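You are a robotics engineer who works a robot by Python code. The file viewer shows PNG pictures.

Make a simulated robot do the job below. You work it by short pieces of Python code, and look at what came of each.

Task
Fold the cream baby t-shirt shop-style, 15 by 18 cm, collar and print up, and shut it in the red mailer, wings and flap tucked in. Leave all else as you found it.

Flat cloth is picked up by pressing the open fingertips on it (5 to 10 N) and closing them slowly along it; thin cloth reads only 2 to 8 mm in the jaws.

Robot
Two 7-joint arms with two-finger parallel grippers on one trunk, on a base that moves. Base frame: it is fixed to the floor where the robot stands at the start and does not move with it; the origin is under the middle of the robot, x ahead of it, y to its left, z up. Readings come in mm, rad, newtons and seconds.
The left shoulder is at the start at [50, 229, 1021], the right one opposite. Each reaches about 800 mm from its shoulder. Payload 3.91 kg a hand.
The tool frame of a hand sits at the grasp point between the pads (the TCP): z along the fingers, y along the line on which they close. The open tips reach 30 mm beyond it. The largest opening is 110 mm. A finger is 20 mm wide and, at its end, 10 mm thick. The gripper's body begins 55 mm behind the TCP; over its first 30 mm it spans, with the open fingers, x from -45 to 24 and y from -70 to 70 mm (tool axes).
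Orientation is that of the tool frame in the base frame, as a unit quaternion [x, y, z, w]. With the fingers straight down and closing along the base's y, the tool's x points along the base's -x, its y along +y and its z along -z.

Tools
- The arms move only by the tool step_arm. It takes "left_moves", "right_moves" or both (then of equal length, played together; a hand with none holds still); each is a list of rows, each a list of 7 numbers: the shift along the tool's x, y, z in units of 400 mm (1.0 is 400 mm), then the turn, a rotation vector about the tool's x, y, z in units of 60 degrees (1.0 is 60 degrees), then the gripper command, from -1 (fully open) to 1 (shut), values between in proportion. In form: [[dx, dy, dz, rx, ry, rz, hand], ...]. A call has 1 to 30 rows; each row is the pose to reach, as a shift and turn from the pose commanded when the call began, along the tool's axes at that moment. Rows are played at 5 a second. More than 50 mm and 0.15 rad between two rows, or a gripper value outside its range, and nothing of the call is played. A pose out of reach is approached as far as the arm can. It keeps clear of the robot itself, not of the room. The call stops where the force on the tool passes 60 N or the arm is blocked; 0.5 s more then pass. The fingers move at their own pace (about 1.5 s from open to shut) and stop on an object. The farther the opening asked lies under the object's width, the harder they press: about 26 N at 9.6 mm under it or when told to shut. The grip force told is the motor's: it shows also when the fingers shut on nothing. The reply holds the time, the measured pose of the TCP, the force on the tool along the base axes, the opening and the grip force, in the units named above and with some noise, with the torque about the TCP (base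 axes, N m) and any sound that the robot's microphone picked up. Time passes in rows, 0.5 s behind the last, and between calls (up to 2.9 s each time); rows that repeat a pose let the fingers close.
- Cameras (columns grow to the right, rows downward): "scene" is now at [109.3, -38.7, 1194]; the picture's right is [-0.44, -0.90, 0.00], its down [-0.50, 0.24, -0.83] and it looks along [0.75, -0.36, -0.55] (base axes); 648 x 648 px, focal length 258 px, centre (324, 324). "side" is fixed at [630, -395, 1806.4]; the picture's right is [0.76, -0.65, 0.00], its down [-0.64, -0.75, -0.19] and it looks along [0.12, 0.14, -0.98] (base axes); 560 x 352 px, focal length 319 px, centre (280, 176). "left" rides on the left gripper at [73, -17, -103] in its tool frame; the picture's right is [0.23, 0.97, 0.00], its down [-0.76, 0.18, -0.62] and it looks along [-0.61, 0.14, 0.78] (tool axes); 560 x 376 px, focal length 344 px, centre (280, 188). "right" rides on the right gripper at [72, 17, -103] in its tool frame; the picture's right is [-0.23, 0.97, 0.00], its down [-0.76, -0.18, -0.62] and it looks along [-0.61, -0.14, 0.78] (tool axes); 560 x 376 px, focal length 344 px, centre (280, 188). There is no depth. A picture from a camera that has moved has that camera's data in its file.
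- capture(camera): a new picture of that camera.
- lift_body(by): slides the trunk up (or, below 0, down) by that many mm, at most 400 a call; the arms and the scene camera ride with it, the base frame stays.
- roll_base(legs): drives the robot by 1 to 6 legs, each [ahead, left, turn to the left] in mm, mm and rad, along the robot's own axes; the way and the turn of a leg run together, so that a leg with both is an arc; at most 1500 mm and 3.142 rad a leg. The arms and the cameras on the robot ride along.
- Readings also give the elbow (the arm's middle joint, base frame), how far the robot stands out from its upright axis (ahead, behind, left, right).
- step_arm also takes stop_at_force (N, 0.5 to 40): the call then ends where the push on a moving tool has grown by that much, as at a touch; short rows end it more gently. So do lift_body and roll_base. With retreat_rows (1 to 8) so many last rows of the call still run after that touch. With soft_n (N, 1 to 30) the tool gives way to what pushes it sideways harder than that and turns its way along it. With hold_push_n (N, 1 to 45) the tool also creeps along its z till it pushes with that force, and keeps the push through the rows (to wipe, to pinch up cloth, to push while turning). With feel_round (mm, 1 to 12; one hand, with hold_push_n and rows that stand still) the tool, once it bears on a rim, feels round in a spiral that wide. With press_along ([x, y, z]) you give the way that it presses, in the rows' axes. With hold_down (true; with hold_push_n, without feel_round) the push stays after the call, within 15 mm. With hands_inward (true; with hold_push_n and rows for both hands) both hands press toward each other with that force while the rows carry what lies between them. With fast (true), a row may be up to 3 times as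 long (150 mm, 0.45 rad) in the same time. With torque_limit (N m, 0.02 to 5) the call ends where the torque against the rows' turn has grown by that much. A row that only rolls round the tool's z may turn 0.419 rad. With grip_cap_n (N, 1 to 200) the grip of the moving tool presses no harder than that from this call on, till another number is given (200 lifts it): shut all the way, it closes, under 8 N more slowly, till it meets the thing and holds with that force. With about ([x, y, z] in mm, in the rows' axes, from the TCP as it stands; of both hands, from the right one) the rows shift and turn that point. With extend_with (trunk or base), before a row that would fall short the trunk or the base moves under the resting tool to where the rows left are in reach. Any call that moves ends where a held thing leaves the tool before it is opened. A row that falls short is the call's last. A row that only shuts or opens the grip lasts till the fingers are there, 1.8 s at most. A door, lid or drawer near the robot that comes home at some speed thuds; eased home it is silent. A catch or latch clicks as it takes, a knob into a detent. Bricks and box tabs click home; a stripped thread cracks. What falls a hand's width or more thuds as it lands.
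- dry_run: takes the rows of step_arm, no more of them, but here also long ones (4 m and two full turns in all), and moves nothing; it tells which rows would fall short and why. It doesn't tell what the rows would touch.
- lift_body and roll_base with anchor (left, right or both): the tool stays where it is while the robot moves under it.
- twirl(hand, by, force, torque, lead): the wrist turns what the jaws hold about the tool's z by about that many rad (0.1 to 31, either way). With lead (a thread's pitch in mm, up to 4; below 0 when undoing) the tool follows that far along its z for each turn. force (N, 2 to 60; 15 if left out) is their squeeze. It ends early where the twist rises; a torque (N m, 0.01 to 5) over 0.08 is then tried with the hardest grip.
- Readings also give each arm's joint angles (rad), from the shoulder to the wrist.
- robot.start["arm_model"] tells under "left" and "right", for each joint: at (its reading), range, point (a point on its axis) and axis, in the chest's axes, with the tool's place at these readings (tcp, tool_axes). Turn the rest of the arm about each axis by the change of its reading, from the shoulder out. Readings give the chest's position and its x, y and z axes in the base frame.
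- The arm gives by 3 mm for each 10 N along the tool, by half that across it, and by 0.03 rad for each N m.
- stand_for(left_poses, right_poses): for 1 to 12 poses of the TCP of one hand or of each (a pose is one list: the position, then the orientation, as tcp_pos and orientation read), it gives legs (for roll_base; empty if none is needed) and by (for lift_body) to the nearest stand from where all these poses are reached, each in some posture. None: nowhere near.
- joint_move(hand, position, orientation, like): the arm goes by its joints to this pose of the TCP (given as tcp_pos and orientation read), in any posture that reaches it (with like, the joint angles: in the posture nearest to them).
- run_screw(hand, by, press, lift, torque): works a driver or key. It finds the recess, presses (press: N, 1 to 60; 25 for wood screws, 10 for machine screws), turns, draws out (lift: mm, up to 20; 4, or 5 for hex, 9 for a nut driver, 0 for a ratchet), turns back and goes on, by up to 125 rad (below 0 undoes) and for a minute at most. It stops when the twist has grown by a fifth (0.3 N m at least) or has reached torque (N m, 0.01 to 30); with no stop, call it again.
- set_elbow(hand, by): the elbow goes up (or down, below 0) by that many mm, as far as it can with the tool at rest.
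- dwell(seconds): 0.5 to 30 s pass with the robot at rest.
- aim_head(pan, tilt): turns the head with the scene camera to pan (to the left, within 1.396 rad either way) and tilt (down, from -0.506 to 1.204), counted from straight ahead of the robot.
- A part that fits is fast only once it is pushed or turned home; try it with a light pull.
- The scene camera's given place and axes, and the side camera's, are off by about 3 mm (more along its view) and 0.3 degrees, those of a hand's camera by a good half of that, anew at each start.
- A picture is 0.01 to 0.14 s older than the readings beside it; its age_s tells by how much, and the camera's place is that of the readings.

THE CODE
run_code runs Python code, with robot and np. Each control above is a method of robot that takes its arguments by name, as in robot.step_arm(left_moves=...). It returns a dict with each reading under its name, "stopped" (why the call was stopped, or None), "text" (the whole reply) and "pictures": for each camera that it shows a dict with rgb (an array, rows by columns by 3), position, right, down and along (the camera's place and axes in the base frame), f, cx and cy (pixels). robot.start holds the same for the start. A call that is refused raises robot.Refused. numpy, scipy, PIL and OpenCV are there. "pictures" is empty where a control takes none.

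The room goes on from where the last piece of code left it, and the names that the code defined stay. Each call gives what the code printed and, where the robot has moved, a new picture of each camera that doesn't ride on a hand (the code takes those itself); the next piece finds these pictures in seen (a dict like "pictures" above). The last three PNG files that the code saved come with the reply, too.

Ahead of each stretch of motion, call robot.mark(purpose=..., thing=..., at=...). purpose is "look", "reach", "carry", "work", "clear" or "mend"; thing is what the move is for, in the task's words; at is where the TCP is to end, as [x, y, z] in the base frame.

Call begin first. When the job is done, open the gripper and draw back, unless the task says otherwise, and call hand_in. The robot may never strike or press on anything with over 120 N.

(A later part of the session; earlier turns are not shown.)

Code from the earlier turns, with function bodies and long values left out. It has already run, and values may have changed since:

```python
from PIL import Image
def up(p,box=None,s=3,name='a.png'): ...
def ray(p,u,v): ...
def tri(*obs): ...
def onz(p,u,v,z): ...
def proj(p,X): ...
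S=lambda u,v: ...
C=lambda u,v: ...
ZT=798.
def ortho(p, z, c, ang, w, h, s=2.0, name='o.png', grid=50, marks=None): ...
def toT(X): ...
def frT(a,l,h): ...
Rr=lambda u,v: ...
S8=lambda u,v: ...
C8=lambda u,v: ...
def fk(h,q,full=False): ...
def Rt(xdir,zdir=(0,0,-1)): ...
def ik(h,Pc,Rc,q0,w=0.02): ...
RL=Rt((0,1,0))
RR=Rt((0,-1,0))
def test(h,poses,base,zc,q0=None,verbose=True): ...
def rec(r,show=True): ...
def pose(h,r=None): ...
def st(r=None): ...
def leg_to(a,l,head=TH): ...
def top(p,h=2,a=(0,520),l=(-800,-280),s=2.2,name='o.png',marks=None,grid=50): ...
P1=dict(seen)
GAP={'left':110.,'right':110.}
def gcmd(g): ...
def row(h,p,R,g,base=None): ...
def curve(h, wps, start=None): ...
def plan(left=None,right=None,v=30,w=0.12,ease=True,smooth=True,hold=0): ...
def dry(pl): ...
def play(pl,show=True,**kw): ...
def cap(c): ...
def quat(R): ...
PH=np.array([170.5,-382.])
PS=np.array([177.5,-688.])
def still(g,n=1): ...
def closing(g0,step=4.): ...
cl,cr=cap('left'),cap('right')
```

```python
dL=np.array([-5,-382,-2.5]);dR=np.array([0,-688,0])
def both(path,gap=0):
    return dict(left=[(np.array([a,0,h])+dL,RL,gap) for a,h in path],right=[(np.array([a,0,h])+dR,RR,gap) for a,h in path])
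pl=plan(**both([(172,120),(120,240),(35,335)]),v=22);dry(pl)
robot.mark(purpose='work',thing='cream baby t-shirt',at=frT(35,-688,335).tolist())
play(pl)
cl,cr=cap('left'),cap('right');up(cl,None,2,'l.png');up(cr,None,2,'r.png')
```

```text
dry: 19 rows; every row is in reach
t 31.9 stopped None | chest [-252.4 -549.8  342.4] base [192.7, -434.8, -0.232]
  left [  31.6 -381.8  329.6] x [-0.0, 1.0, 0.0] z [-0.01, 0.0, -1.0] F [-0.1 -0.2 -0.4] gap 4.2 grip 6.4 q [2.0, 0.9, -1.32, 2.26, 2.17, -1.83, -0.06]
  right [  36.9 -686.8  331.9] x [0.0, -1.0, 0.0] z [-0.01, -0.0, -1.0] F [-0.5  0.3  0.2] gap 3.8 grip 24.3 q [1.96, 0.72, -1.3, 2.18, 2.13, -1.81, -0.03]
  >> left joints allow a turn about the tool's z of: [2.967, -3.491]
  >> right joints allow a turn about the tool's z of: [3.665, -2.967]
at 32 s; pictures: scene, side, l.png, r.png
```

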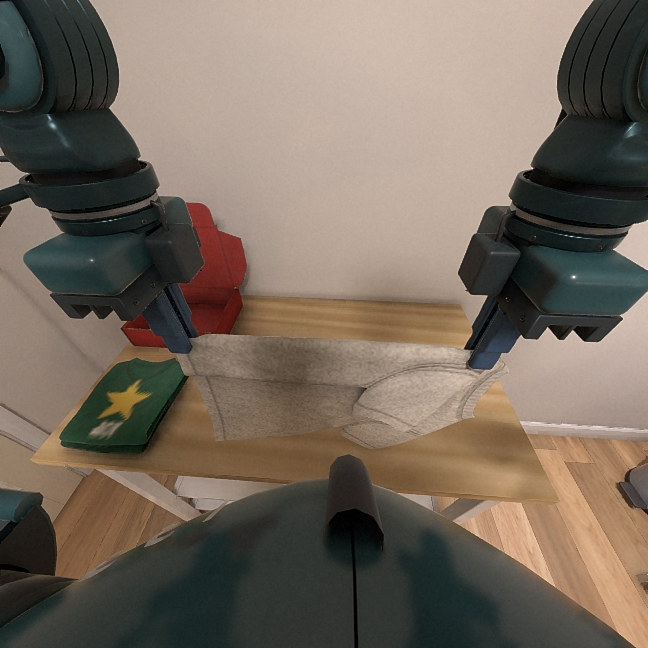

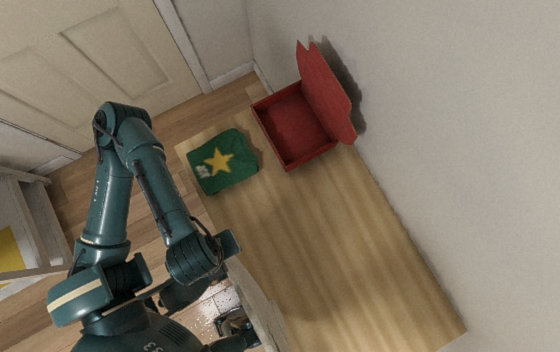

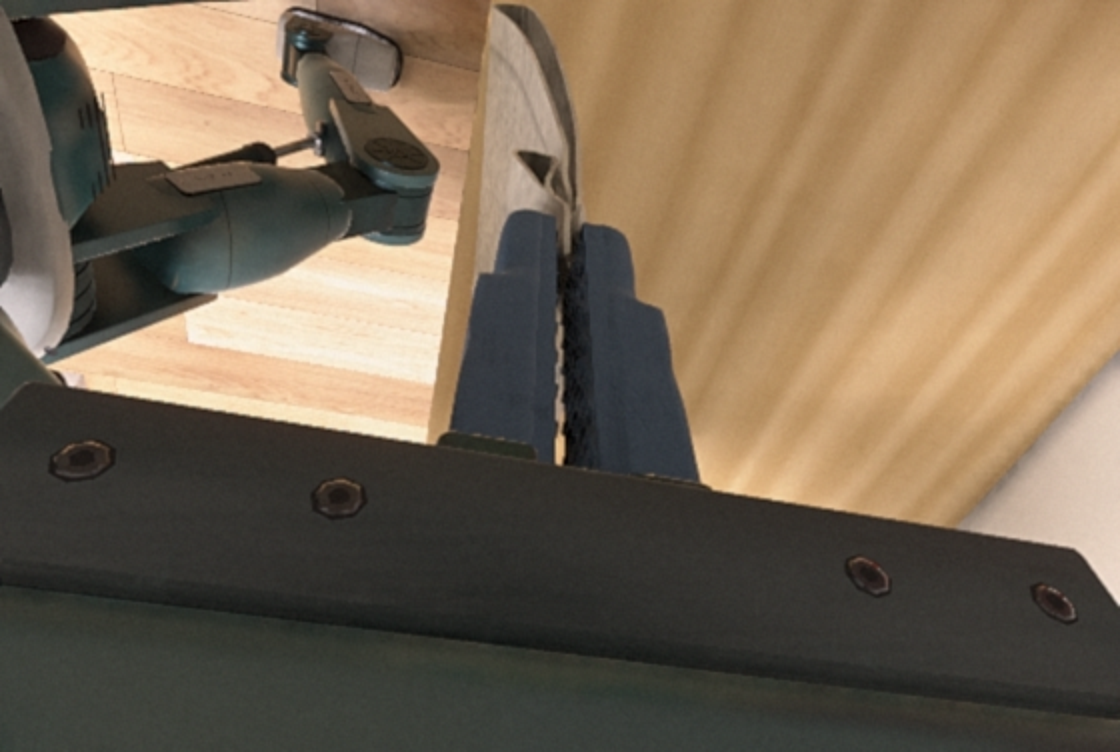

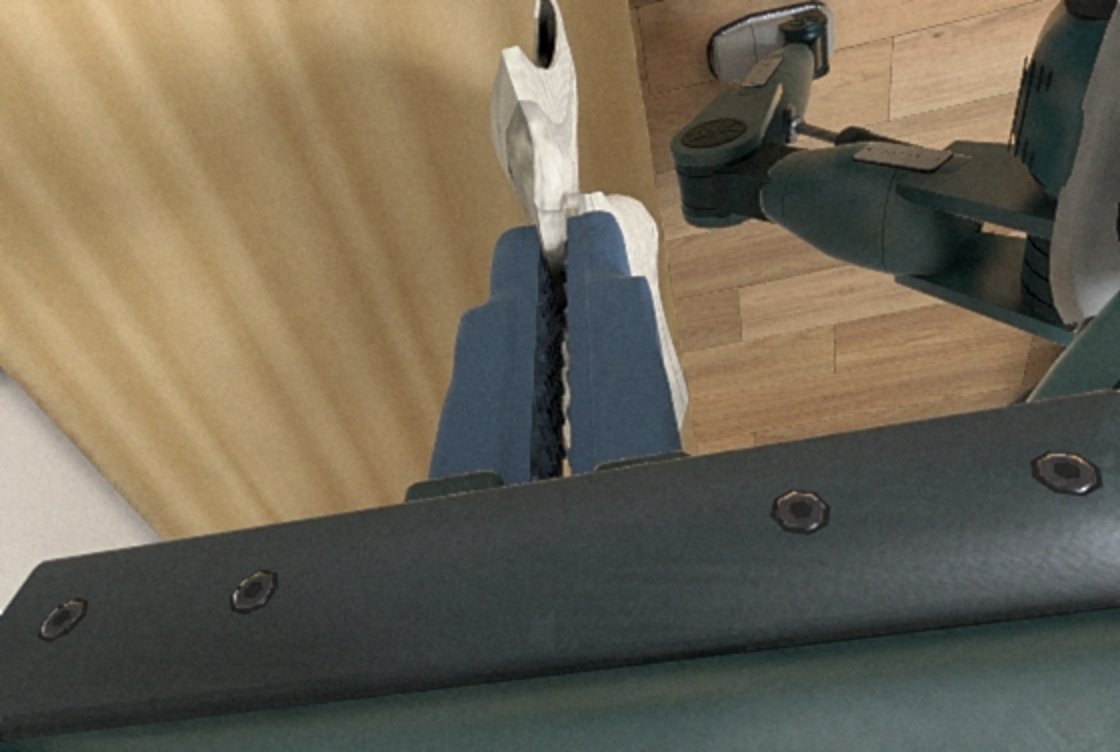

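```python
pl=plan(**both([(50,308),(112,262),(205,172),(300,82),(340,47)]),v=19);dry(pl)
robot.mark(purpose='work',thing='cream baby t-shirt',at=frT(340,-688,47).tolist())
play(pl)
cl,cr=cap('left'),cap('right');up(cl,None,2,'l.png');up(cr,None,2,'r.png');top(cap('scene'),h=4,a=(0,420))
```

```text
dry: 25 rows; every row is in reach
t 39.0 stopped None | chest [-252.3 -549.8  346.9] base [192.7, -434.8, -0.232]
  left [ 335.1 -382.1   44.6] x [-0.0, 1.0, -0.0] z [-0.0, -0.0, -1.0] F [-0.  -0.3 -0.1] gap 4.2 grip 6.1 q [1.4, 0.43, -1.64, 1.05, 1.5, -1.37, -0.91]
  right [ 339.9 -688.8   46.5] x [0.0, -1.0, 0.0] z [0.0, -0.0, -1.0] F [-0.5 -0.   0.5] gap 3.8 grip 24.3 q [1.39, 0.26, -1.62, 0.91, 1.48, -1.4, -0.94]
  >> left joints allow a turn about the tool's z of: [2.094, -3.84]
  >> right joints allow a turn about the tool's z of: [3.84, -1.92]
at 39 s; pictures: scene, side, l.png, r.png, o.png
```

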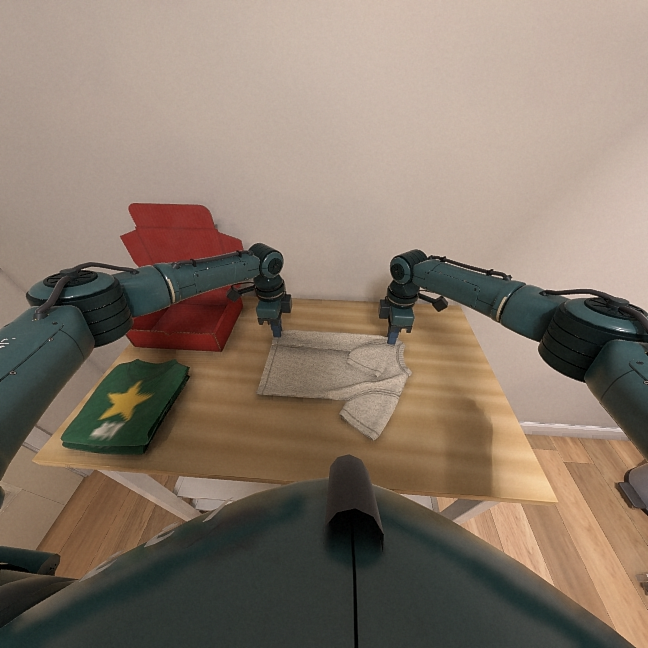

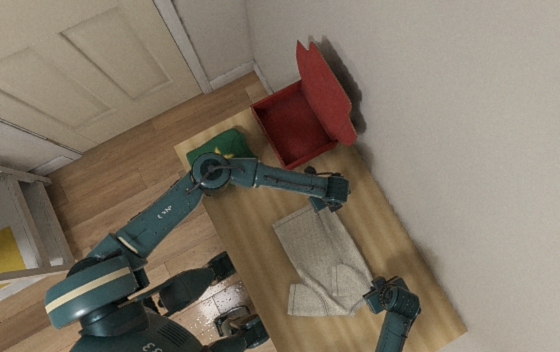

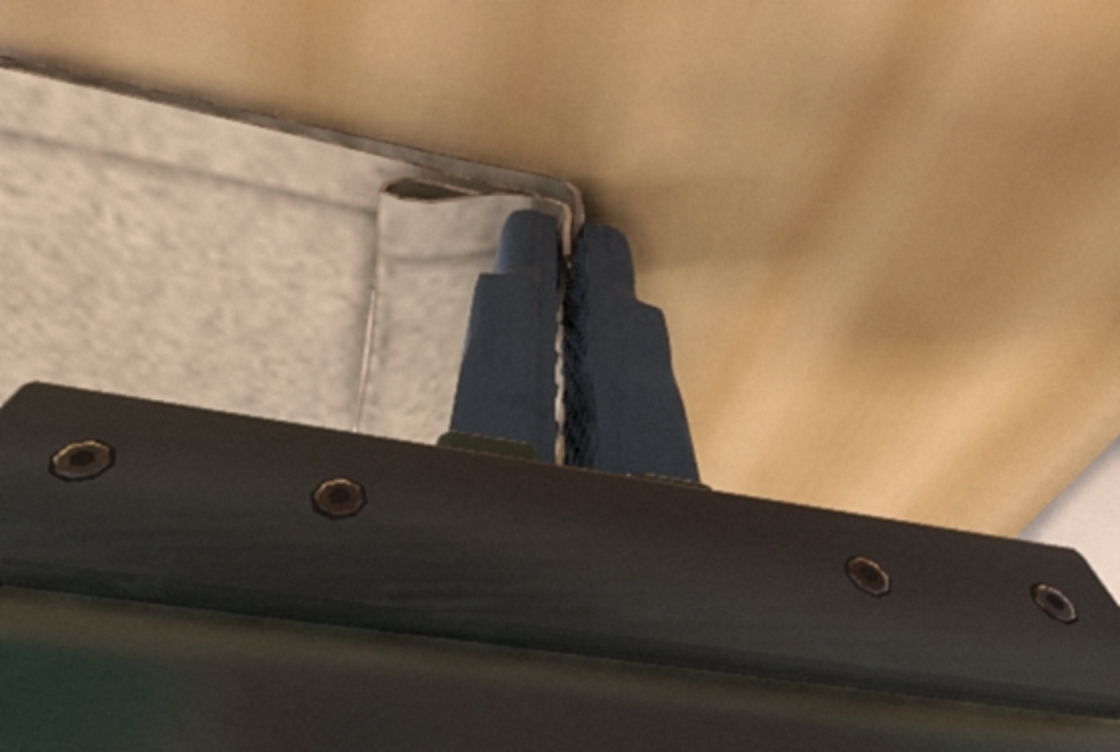

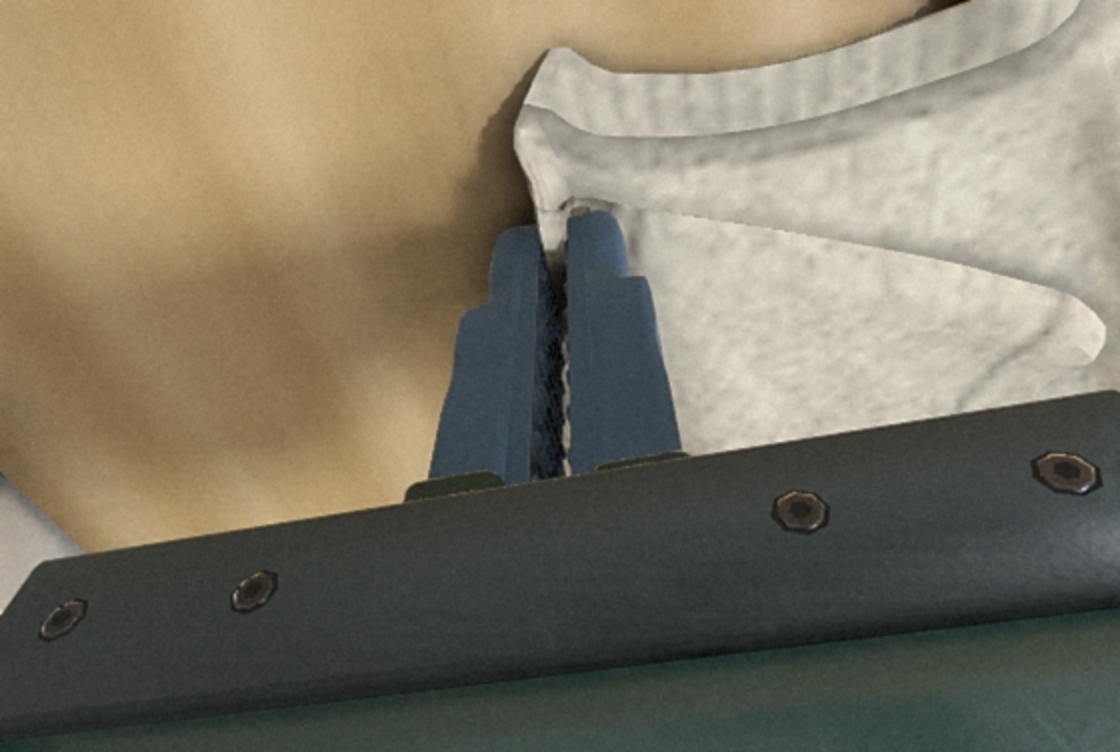

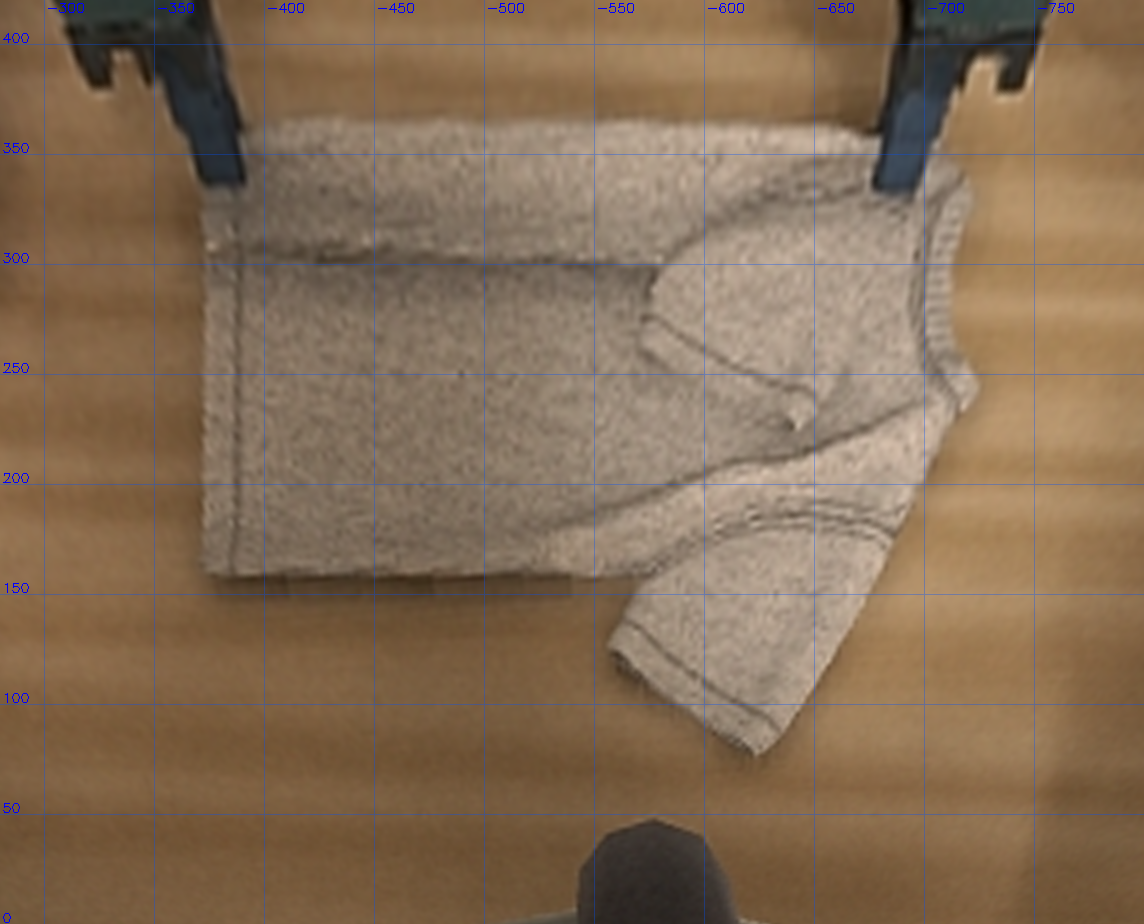

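```python
robot.mark(purpose='clear',thing='cream baby t-shirt',at=frT(300,-680,130).tolist())
pL,_=pose('left');pR,_=pose('right')
pl={'left':[(pL+d,RL,g) for d,g in [((0,0,0),12),((2,0,1),24),((5,0,3),34),((9,0,8),34),((12,0,18),34),((10,0,36),34),((0,0,56),34),((-18,0,72),34),((-40,0,80),34)]],
    'right':[(pR+d,RR,g) for d,g in [((0,0,0),12),((2,0,1),24),((5,0,3),34),((9,0,8),34),((12,0,18),34),((10,0,36),34),((0,0,56),34),((-18,0,72),34),((-40,0,80),34)]]}
play(pl)
cl,cr=cap('left'),cap('right');up(cl,None,2,'l.png');up(cr,None,2,'r.png');cs=cap('scene');top(cs,h=6,a=(0,420));
```

```text
t 41.3 stopped None | chest [-251.8 -550.   337.9] base [192.7, -434.9, -0.232]
  left [ 294.9 -382.3  124.4] x [0.01, 1.0, 0.0] z [0.01, 0.0, -1.0] F [ 0.2  0.1 -0.4] gap 34.2 grip 0.1 q [1.57, 0.58, -1.64, 1.39, 1.57, -1.5, -0.74]
  right [ 299.7 -688.7  126.3] x [-0.0, -1.0, -0.0] z [-0.0, 0.0, -1.0] F [-0.  -0.4  0.3] gap 34.2 grip 0.0 q [1.54, 0.42, -1.6, 1.26, 1.56, -1.53, -0.75]
  >> left joints allow a turn about the tool's z of: [2.269, -3.665]
  >> right joints allow a turn about the tool's z of: [3.665, -2.094]
at 41 s; pictures: scene, side, l.png, r.png, o.png
```

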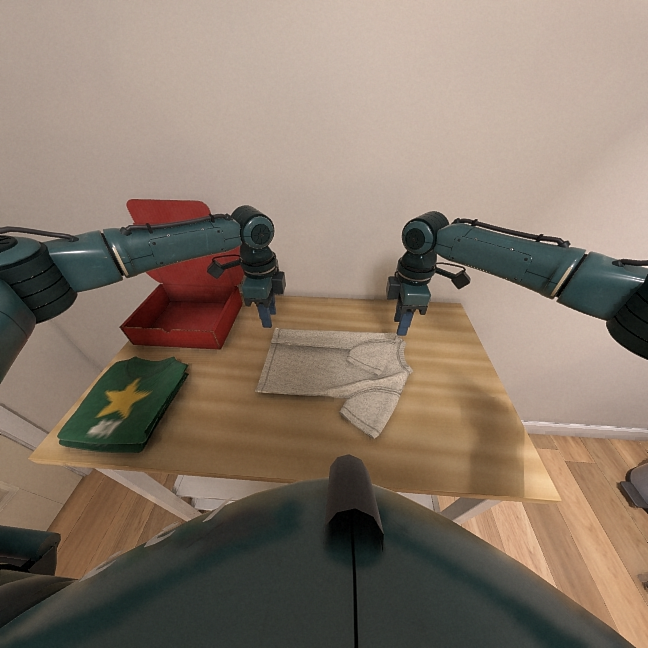

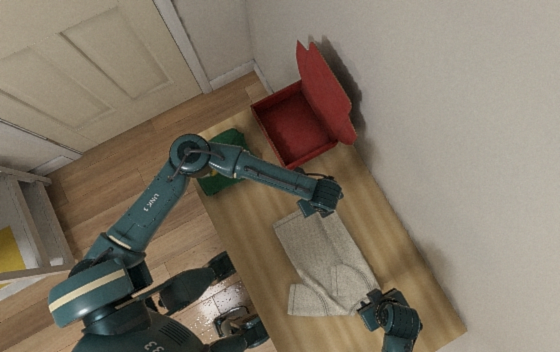

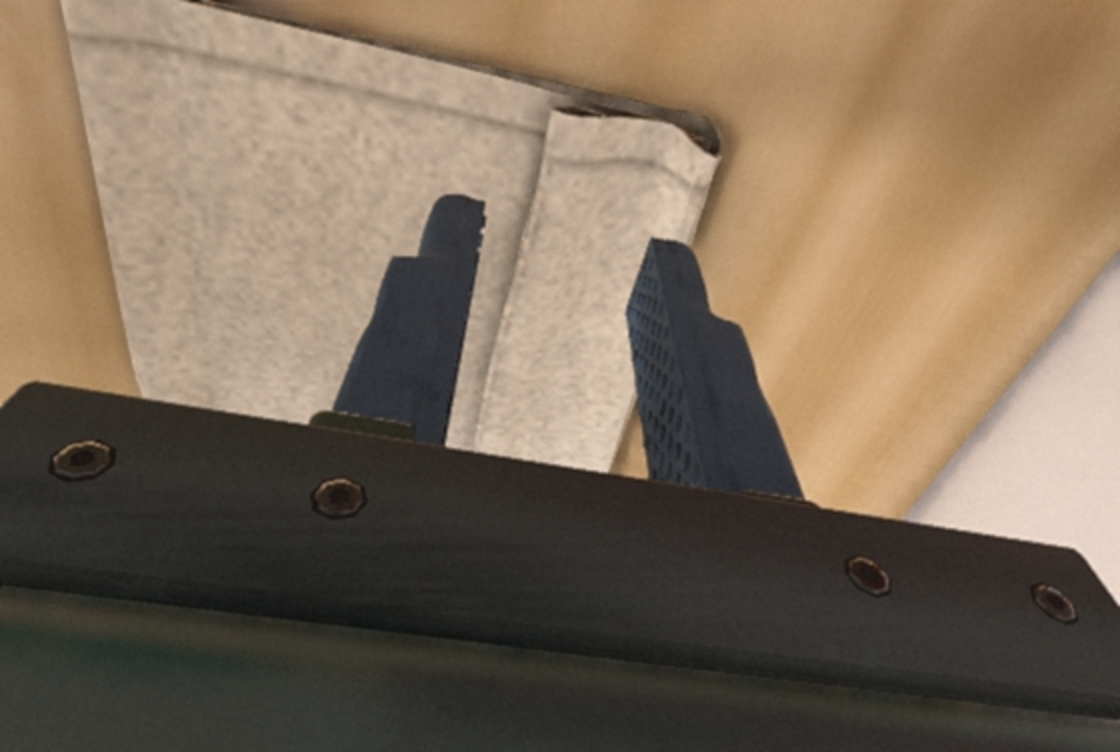

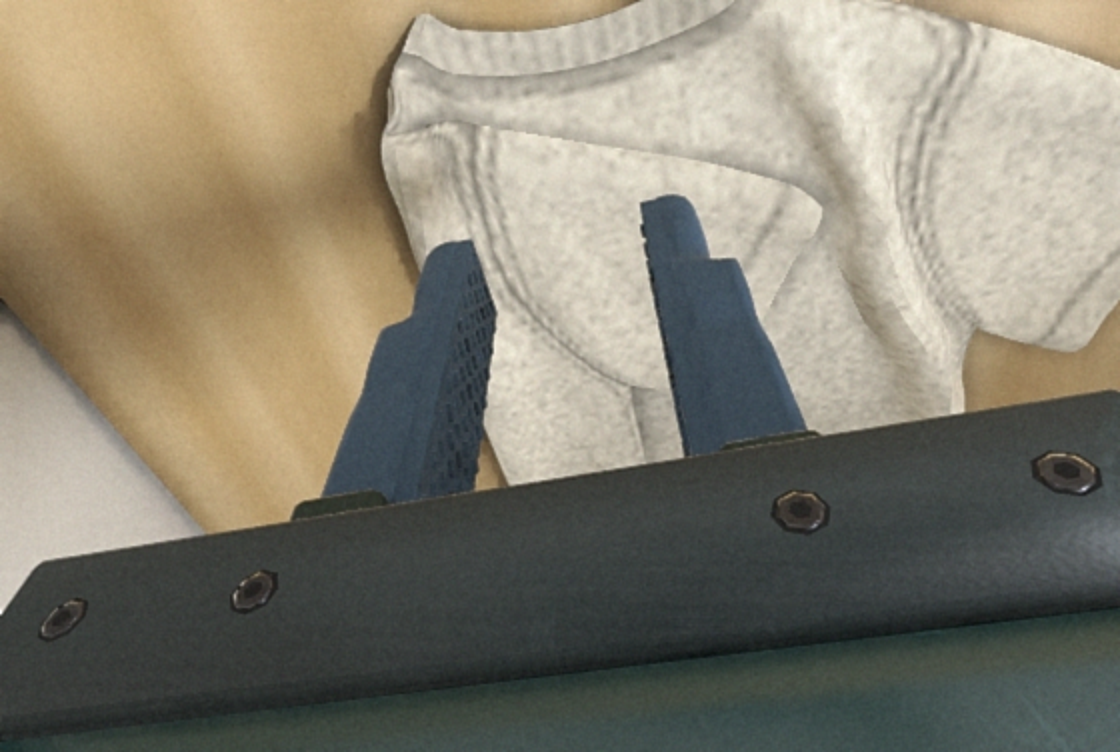

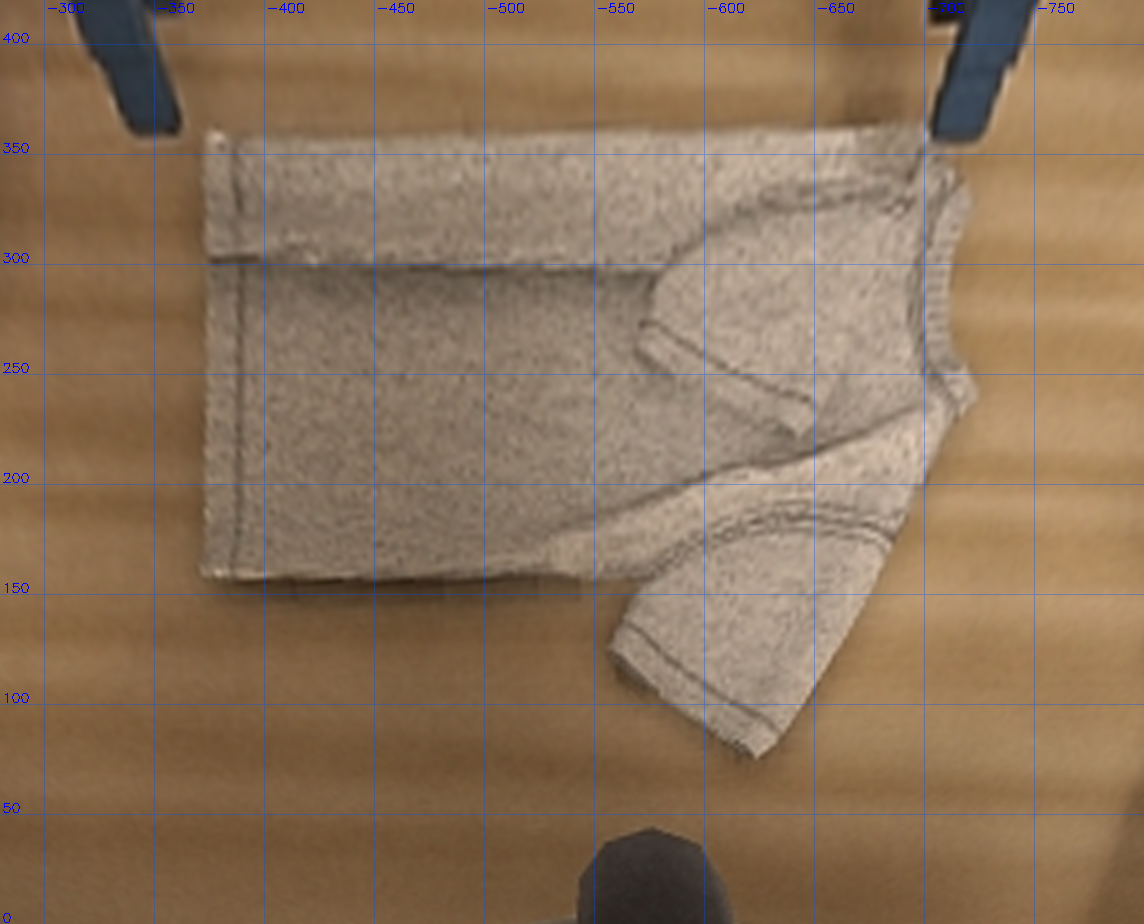

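```python
sd=seen['side']
top(sd,h=6,a=(40,400),l=(-760,-340),s=3,name='o1.png');up(seen['scene'],(240,315,430,450),6,'c.png');up(sd,(260,195,390,325),8,'b.png')
```

```text
at 41 s; pictures: o1.png, c.png, b.png
```

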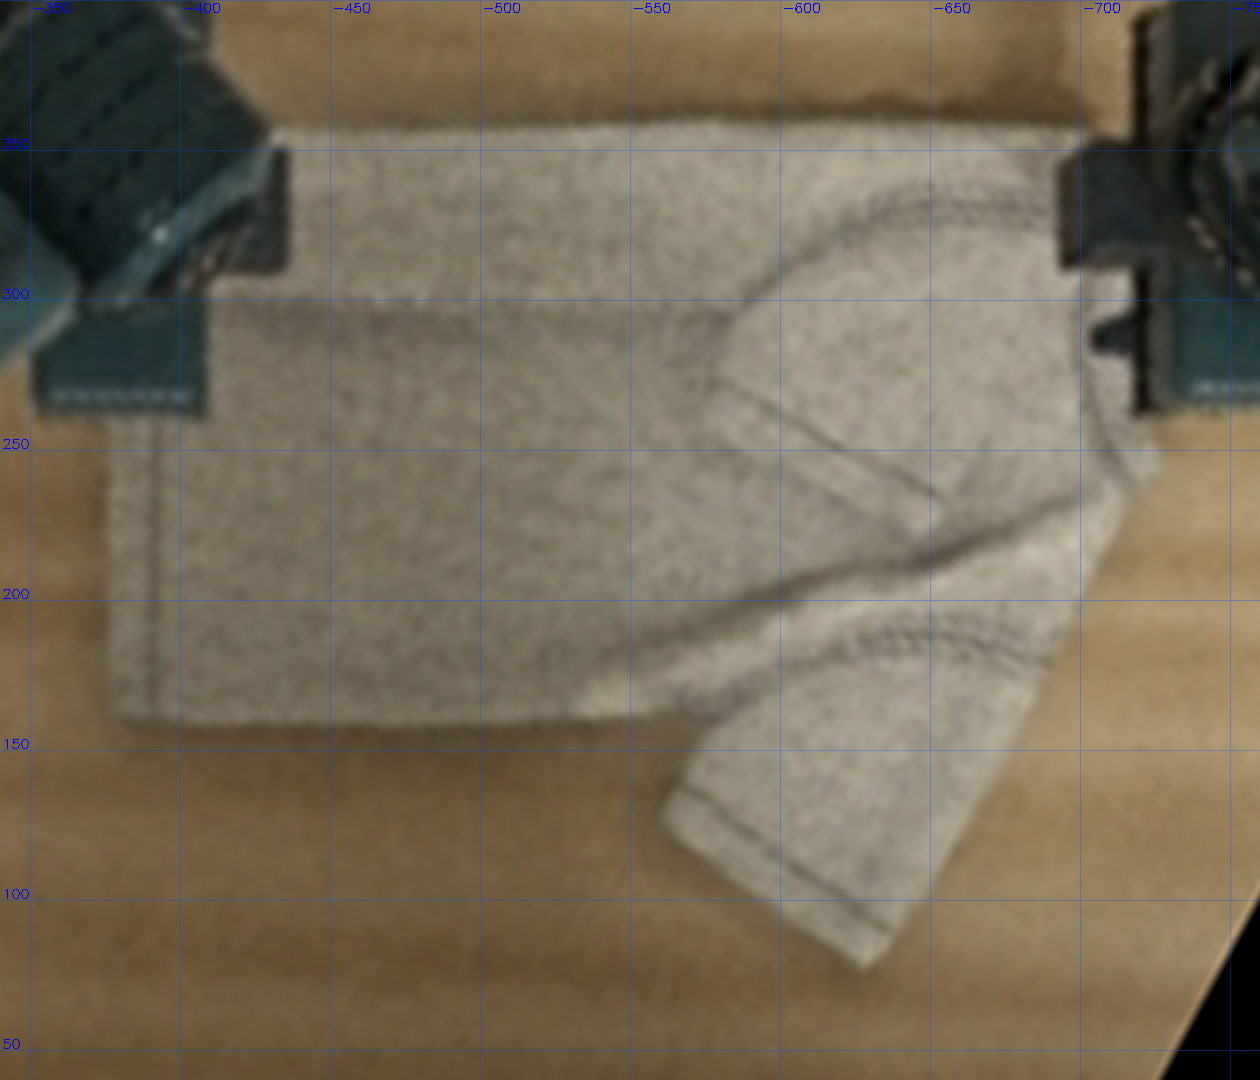

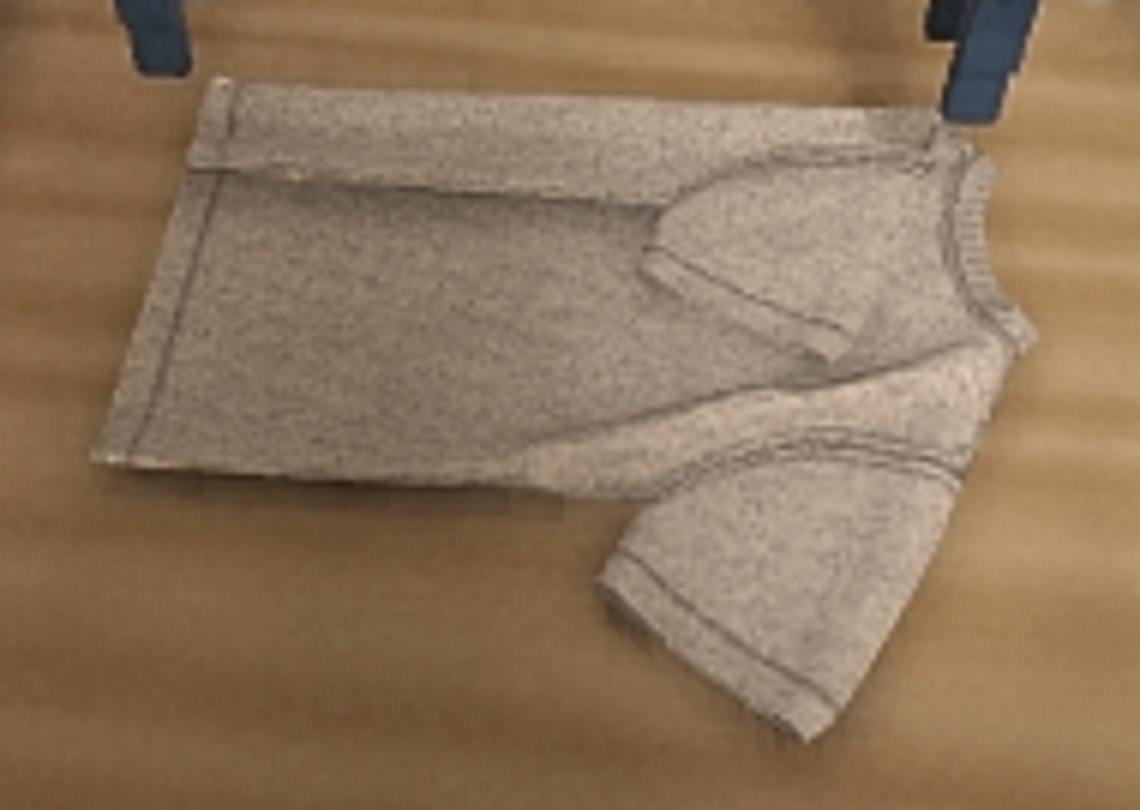

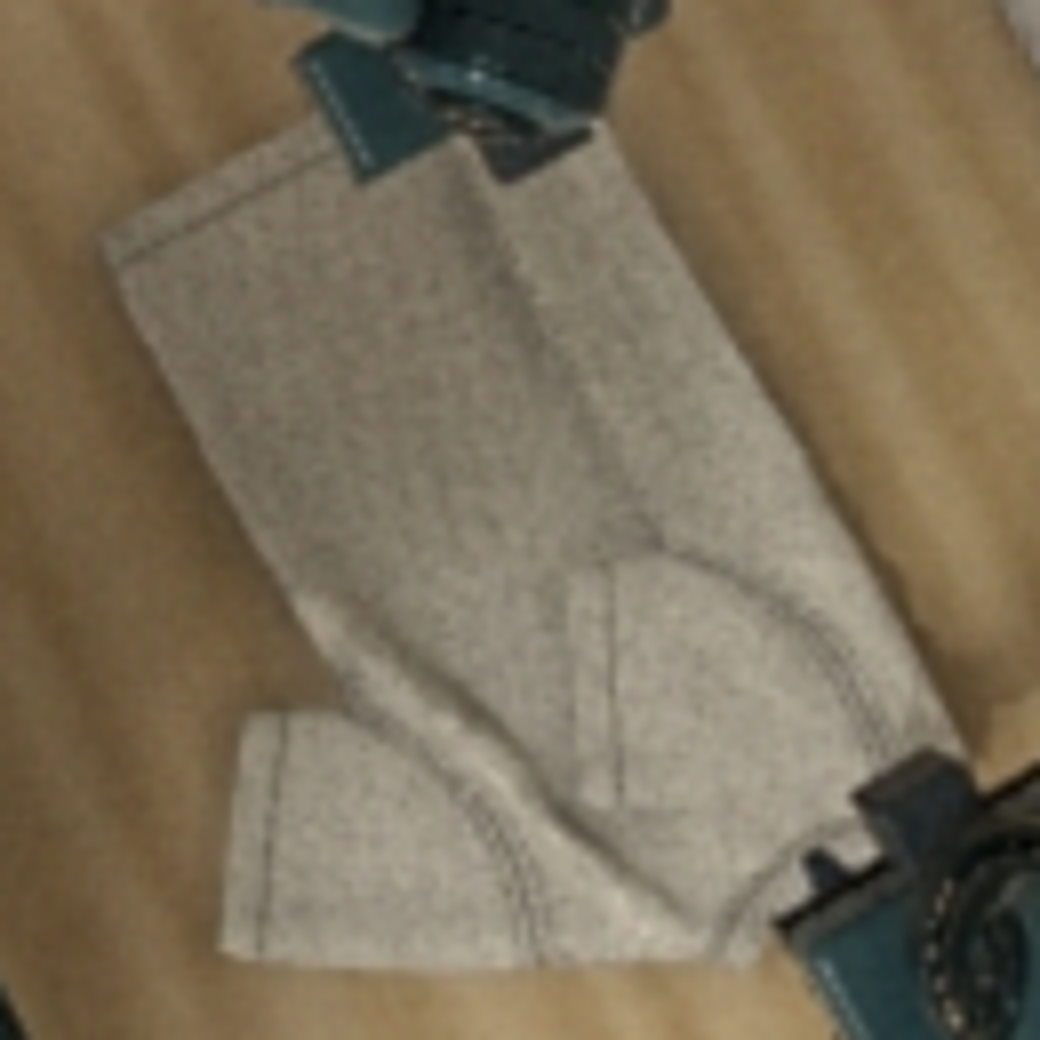

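```python
robot.mark(purpose='reach',thing='cream baby t-shirt',at=frT(101,-622,36).tolist())
pl=plan(left=[((205,-384,112),RL,30),((166,-385,68),RL,26)],right=[((165,-645,112),RR,32),((101,-622,70),RR,30)],v=28);dry(pl)
play(pl)
cl,cr=cap('left'),cap('right');up(cl,None,2,'l.png')
top(cl,h=9,a=(120,380),l=(-460,-340),s=4,name='o1.png',grid=20)
top(cr,h=11,a=(40,300),l=(-720,-520),s=4,name='o2.png',grid=20);
```

```text
dry: 11 rows; every row is in reach
t 43.9 stopped None | chest [-252.3 -549.7  338.7] base [192.7, -434.9, -0.232]
  left [ 165.5 -385.8   68.7] x [-0.0, 1.0, 0.0] z [0.0, 0.0, -1.0] F [ 0.2 -0.1 -0.2] gap 27.7 grip 0.0 q [1.47, 0.8, -1.71, 1.95, 1.42, -1.4, -0.38]
  right [ 101.2 -622.    70. ] x [0.0, -1.0, 0.0] z [-0.0, -0.0, -1.0] F [-0.3 -0.3  0.4] gap 31.2 grip 0.0 q [1.44, 0.5, -1.7, 2.03, 1.38, -1.45, -0.04]
  >> left joints allow a turn about the tool's z of: [2.618, -3.316]
  >> right joints allow a turn about the tool's z of: [3.142, -2.967]
at 44 s; pictures: scene, side, l.png, o1.png, o2.png
```

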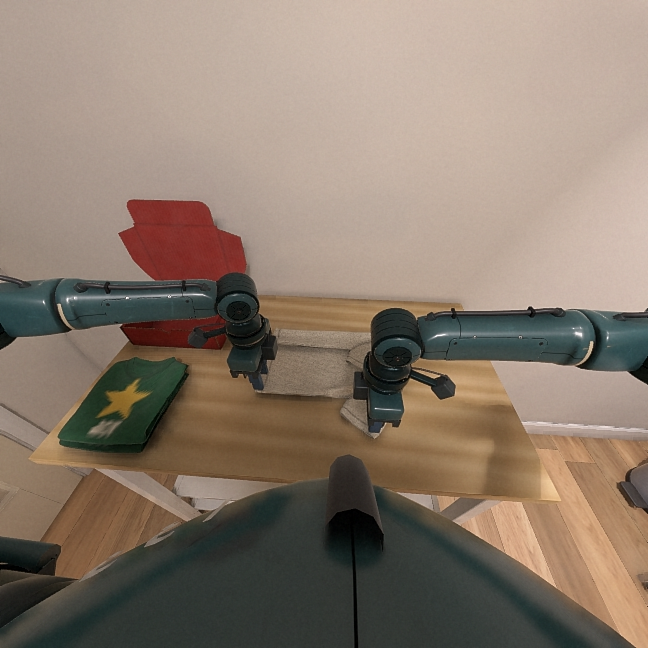

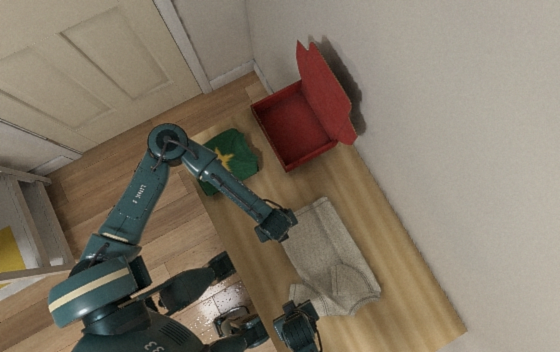

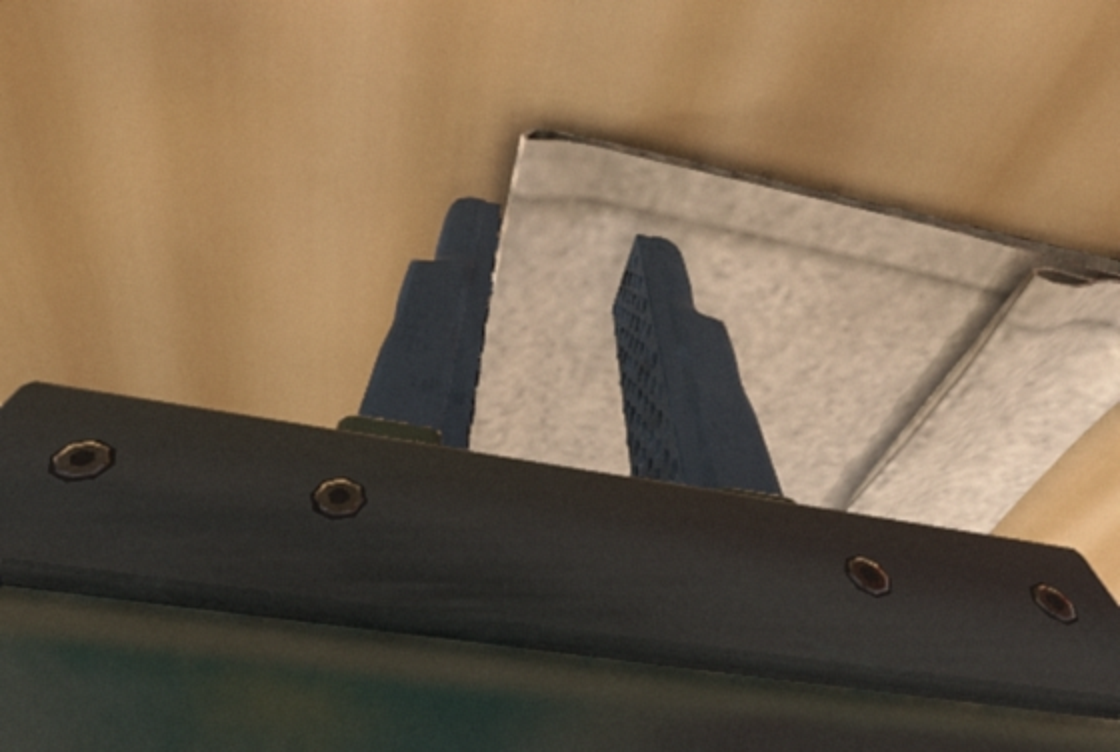

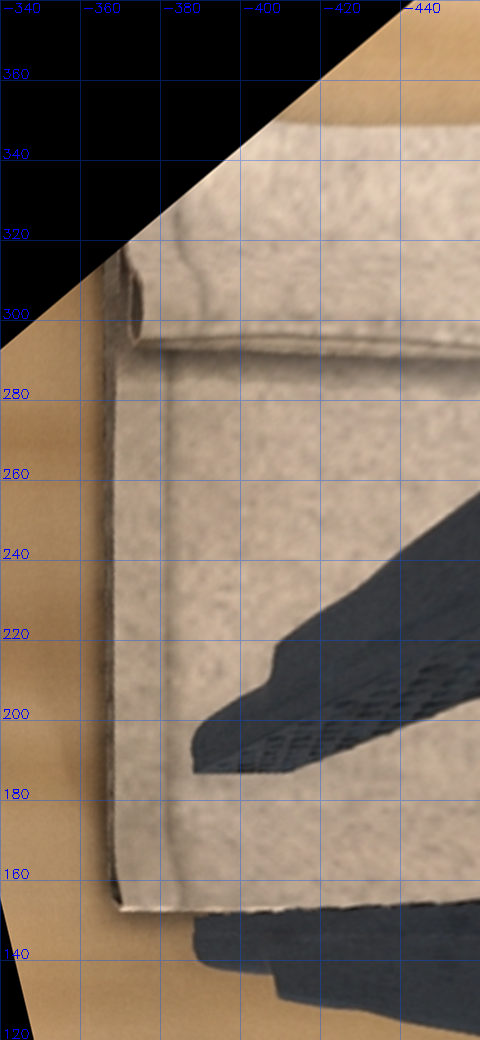

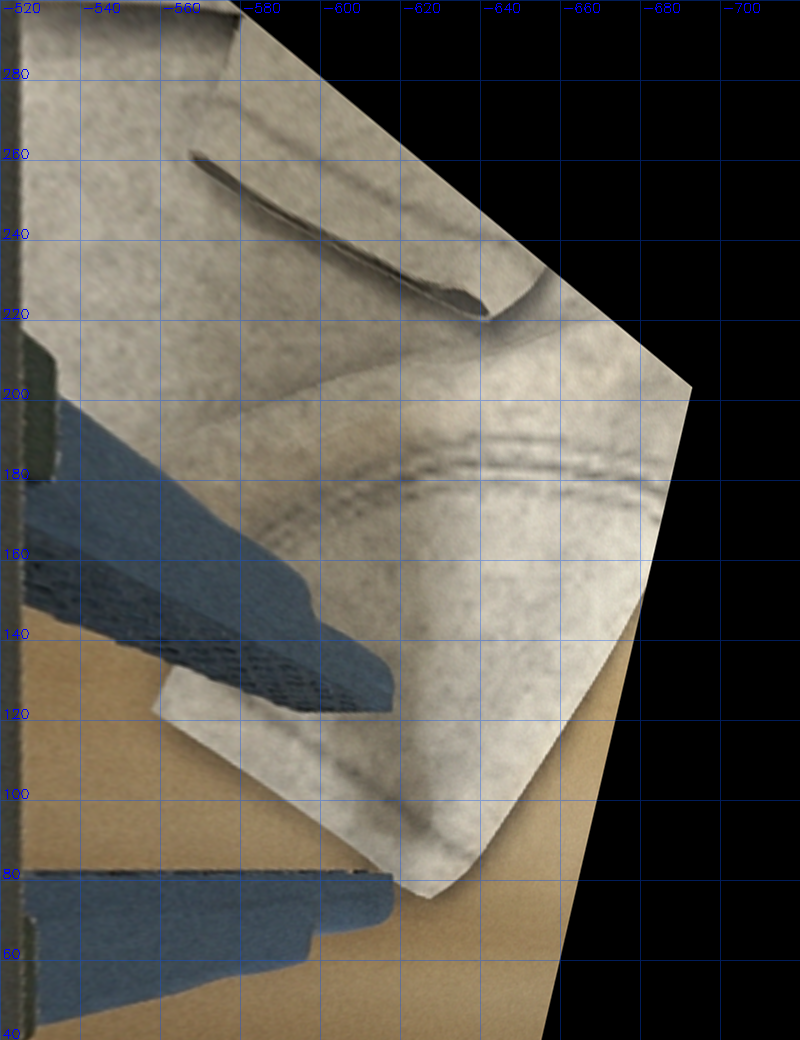

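```python
robot.mark(purpose='reach',thing='cream baby t-shirt',at=frT(101,-626,36).tolist())
play(plan(left=[((167,-381,42),RL,27.7)],right=[((101,-626,44),RR,31.2)],v=12),show=False)
def G(gs): return [[0,0,0,0,0,0,gcmd(g)] for g in gs]
rec(robot.step_arm(left_moves=still(27.7,7),right_moves=still(31.2,7),hold_push_n=8))
c0l,c0r=cap('left'),cap('right')
rec(robot.step_arm(left_moves=G([24,20,16,12,0]),right_moves=G([27,22,17,12,0]),hold_push_n=8))
GAP.update(left=0.,right=0.)
cl,cr=cap('left'),cap('right')
def pair(ps,box=None,s=1.5,name='p.png',cols=2):
    ims=[Image.fromarray(np.asarray(p['rgb']).astype(np.uint8)) for p in ps]
    if box: ims=[i.crop(box) for i in ims]
    ims=[i.resize((int(i.width*s),int(i.height*s)),Image.BICUBIC) for i in ims]
    w,h=ims[0].size;rows=(len(ims)+cols-1)//cols;o=Image.new('RGB',(w*cols,h*rows))
    for k,i in enumerate(ims): o.paste(i,((k%cols)*w,(k//cols)*h))
    o.save(name)
pair([c0l,c0r,cl,cr],(130,20,450,240),2.2);top(cap('scene'),h=6,a=(0,420));
```

```text
t 46.9 stopped None | chest [-252.9 -549.9  338.9] base [192.7, -434.8, -0.232]
  left [ 166.9 -380.9   34. ] x [-0.0, 1.0, 0.0] z [0.01, 0.0, -1.0] F [-1.4  1.3  8.5] gap 27.4 grip 0.0 q [1.4, 0.79, -1.74, 1.91, 1.35, -1.34, -0.39]
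  right [ 101.1 -626.8   36.3] x [0.0, -1.0, -0.0] z [0.0, 0.0, -1.0] F [-0.3 -1.2  7.9] gap 31.2 grip 0.0 q [1.38, 0.51, -1.74, 2.0, 1.3, -1.4, -0.06]
  >> left joints allow a turn about the tool's z of: [2.618, -3.491]
  >> right joints allow a turn about the tool's z of: [3.316, -2.967]
t 53.9 stopped None | chest [-252.7 -549.9  338.8] base [192.7, -434.8, -0.232]
  left [ 168.3 -381.3   34.4] x [0.0, 1.0, 0.0] z [0.0, 0.0, -1.0] F [ 0.2 -0.7  7.9] gap 4.2 grip 25.7 q [1.4, 0.79, -1.74, 1.9, 1.36, -1.34, -0.41]
  right [ 101.1 -626.4   36.4] x [0.0, -1.0, -0.0] z [0.0, 0.0, -1.0] F [-1.1  0.3  7.5] gap 3.4 grip 2.9 q [1.38, 0.51, -1.74, 2.0, 1.3, -1.4, -0.07]
  >> left joints allow a turn about the tool's z of: [2.618, -3.491]
  >> right joints allow a turn about the tool's z of: [3.316, -2.967]
at 54 s; pictures: scene, side, p.png, o.png
```

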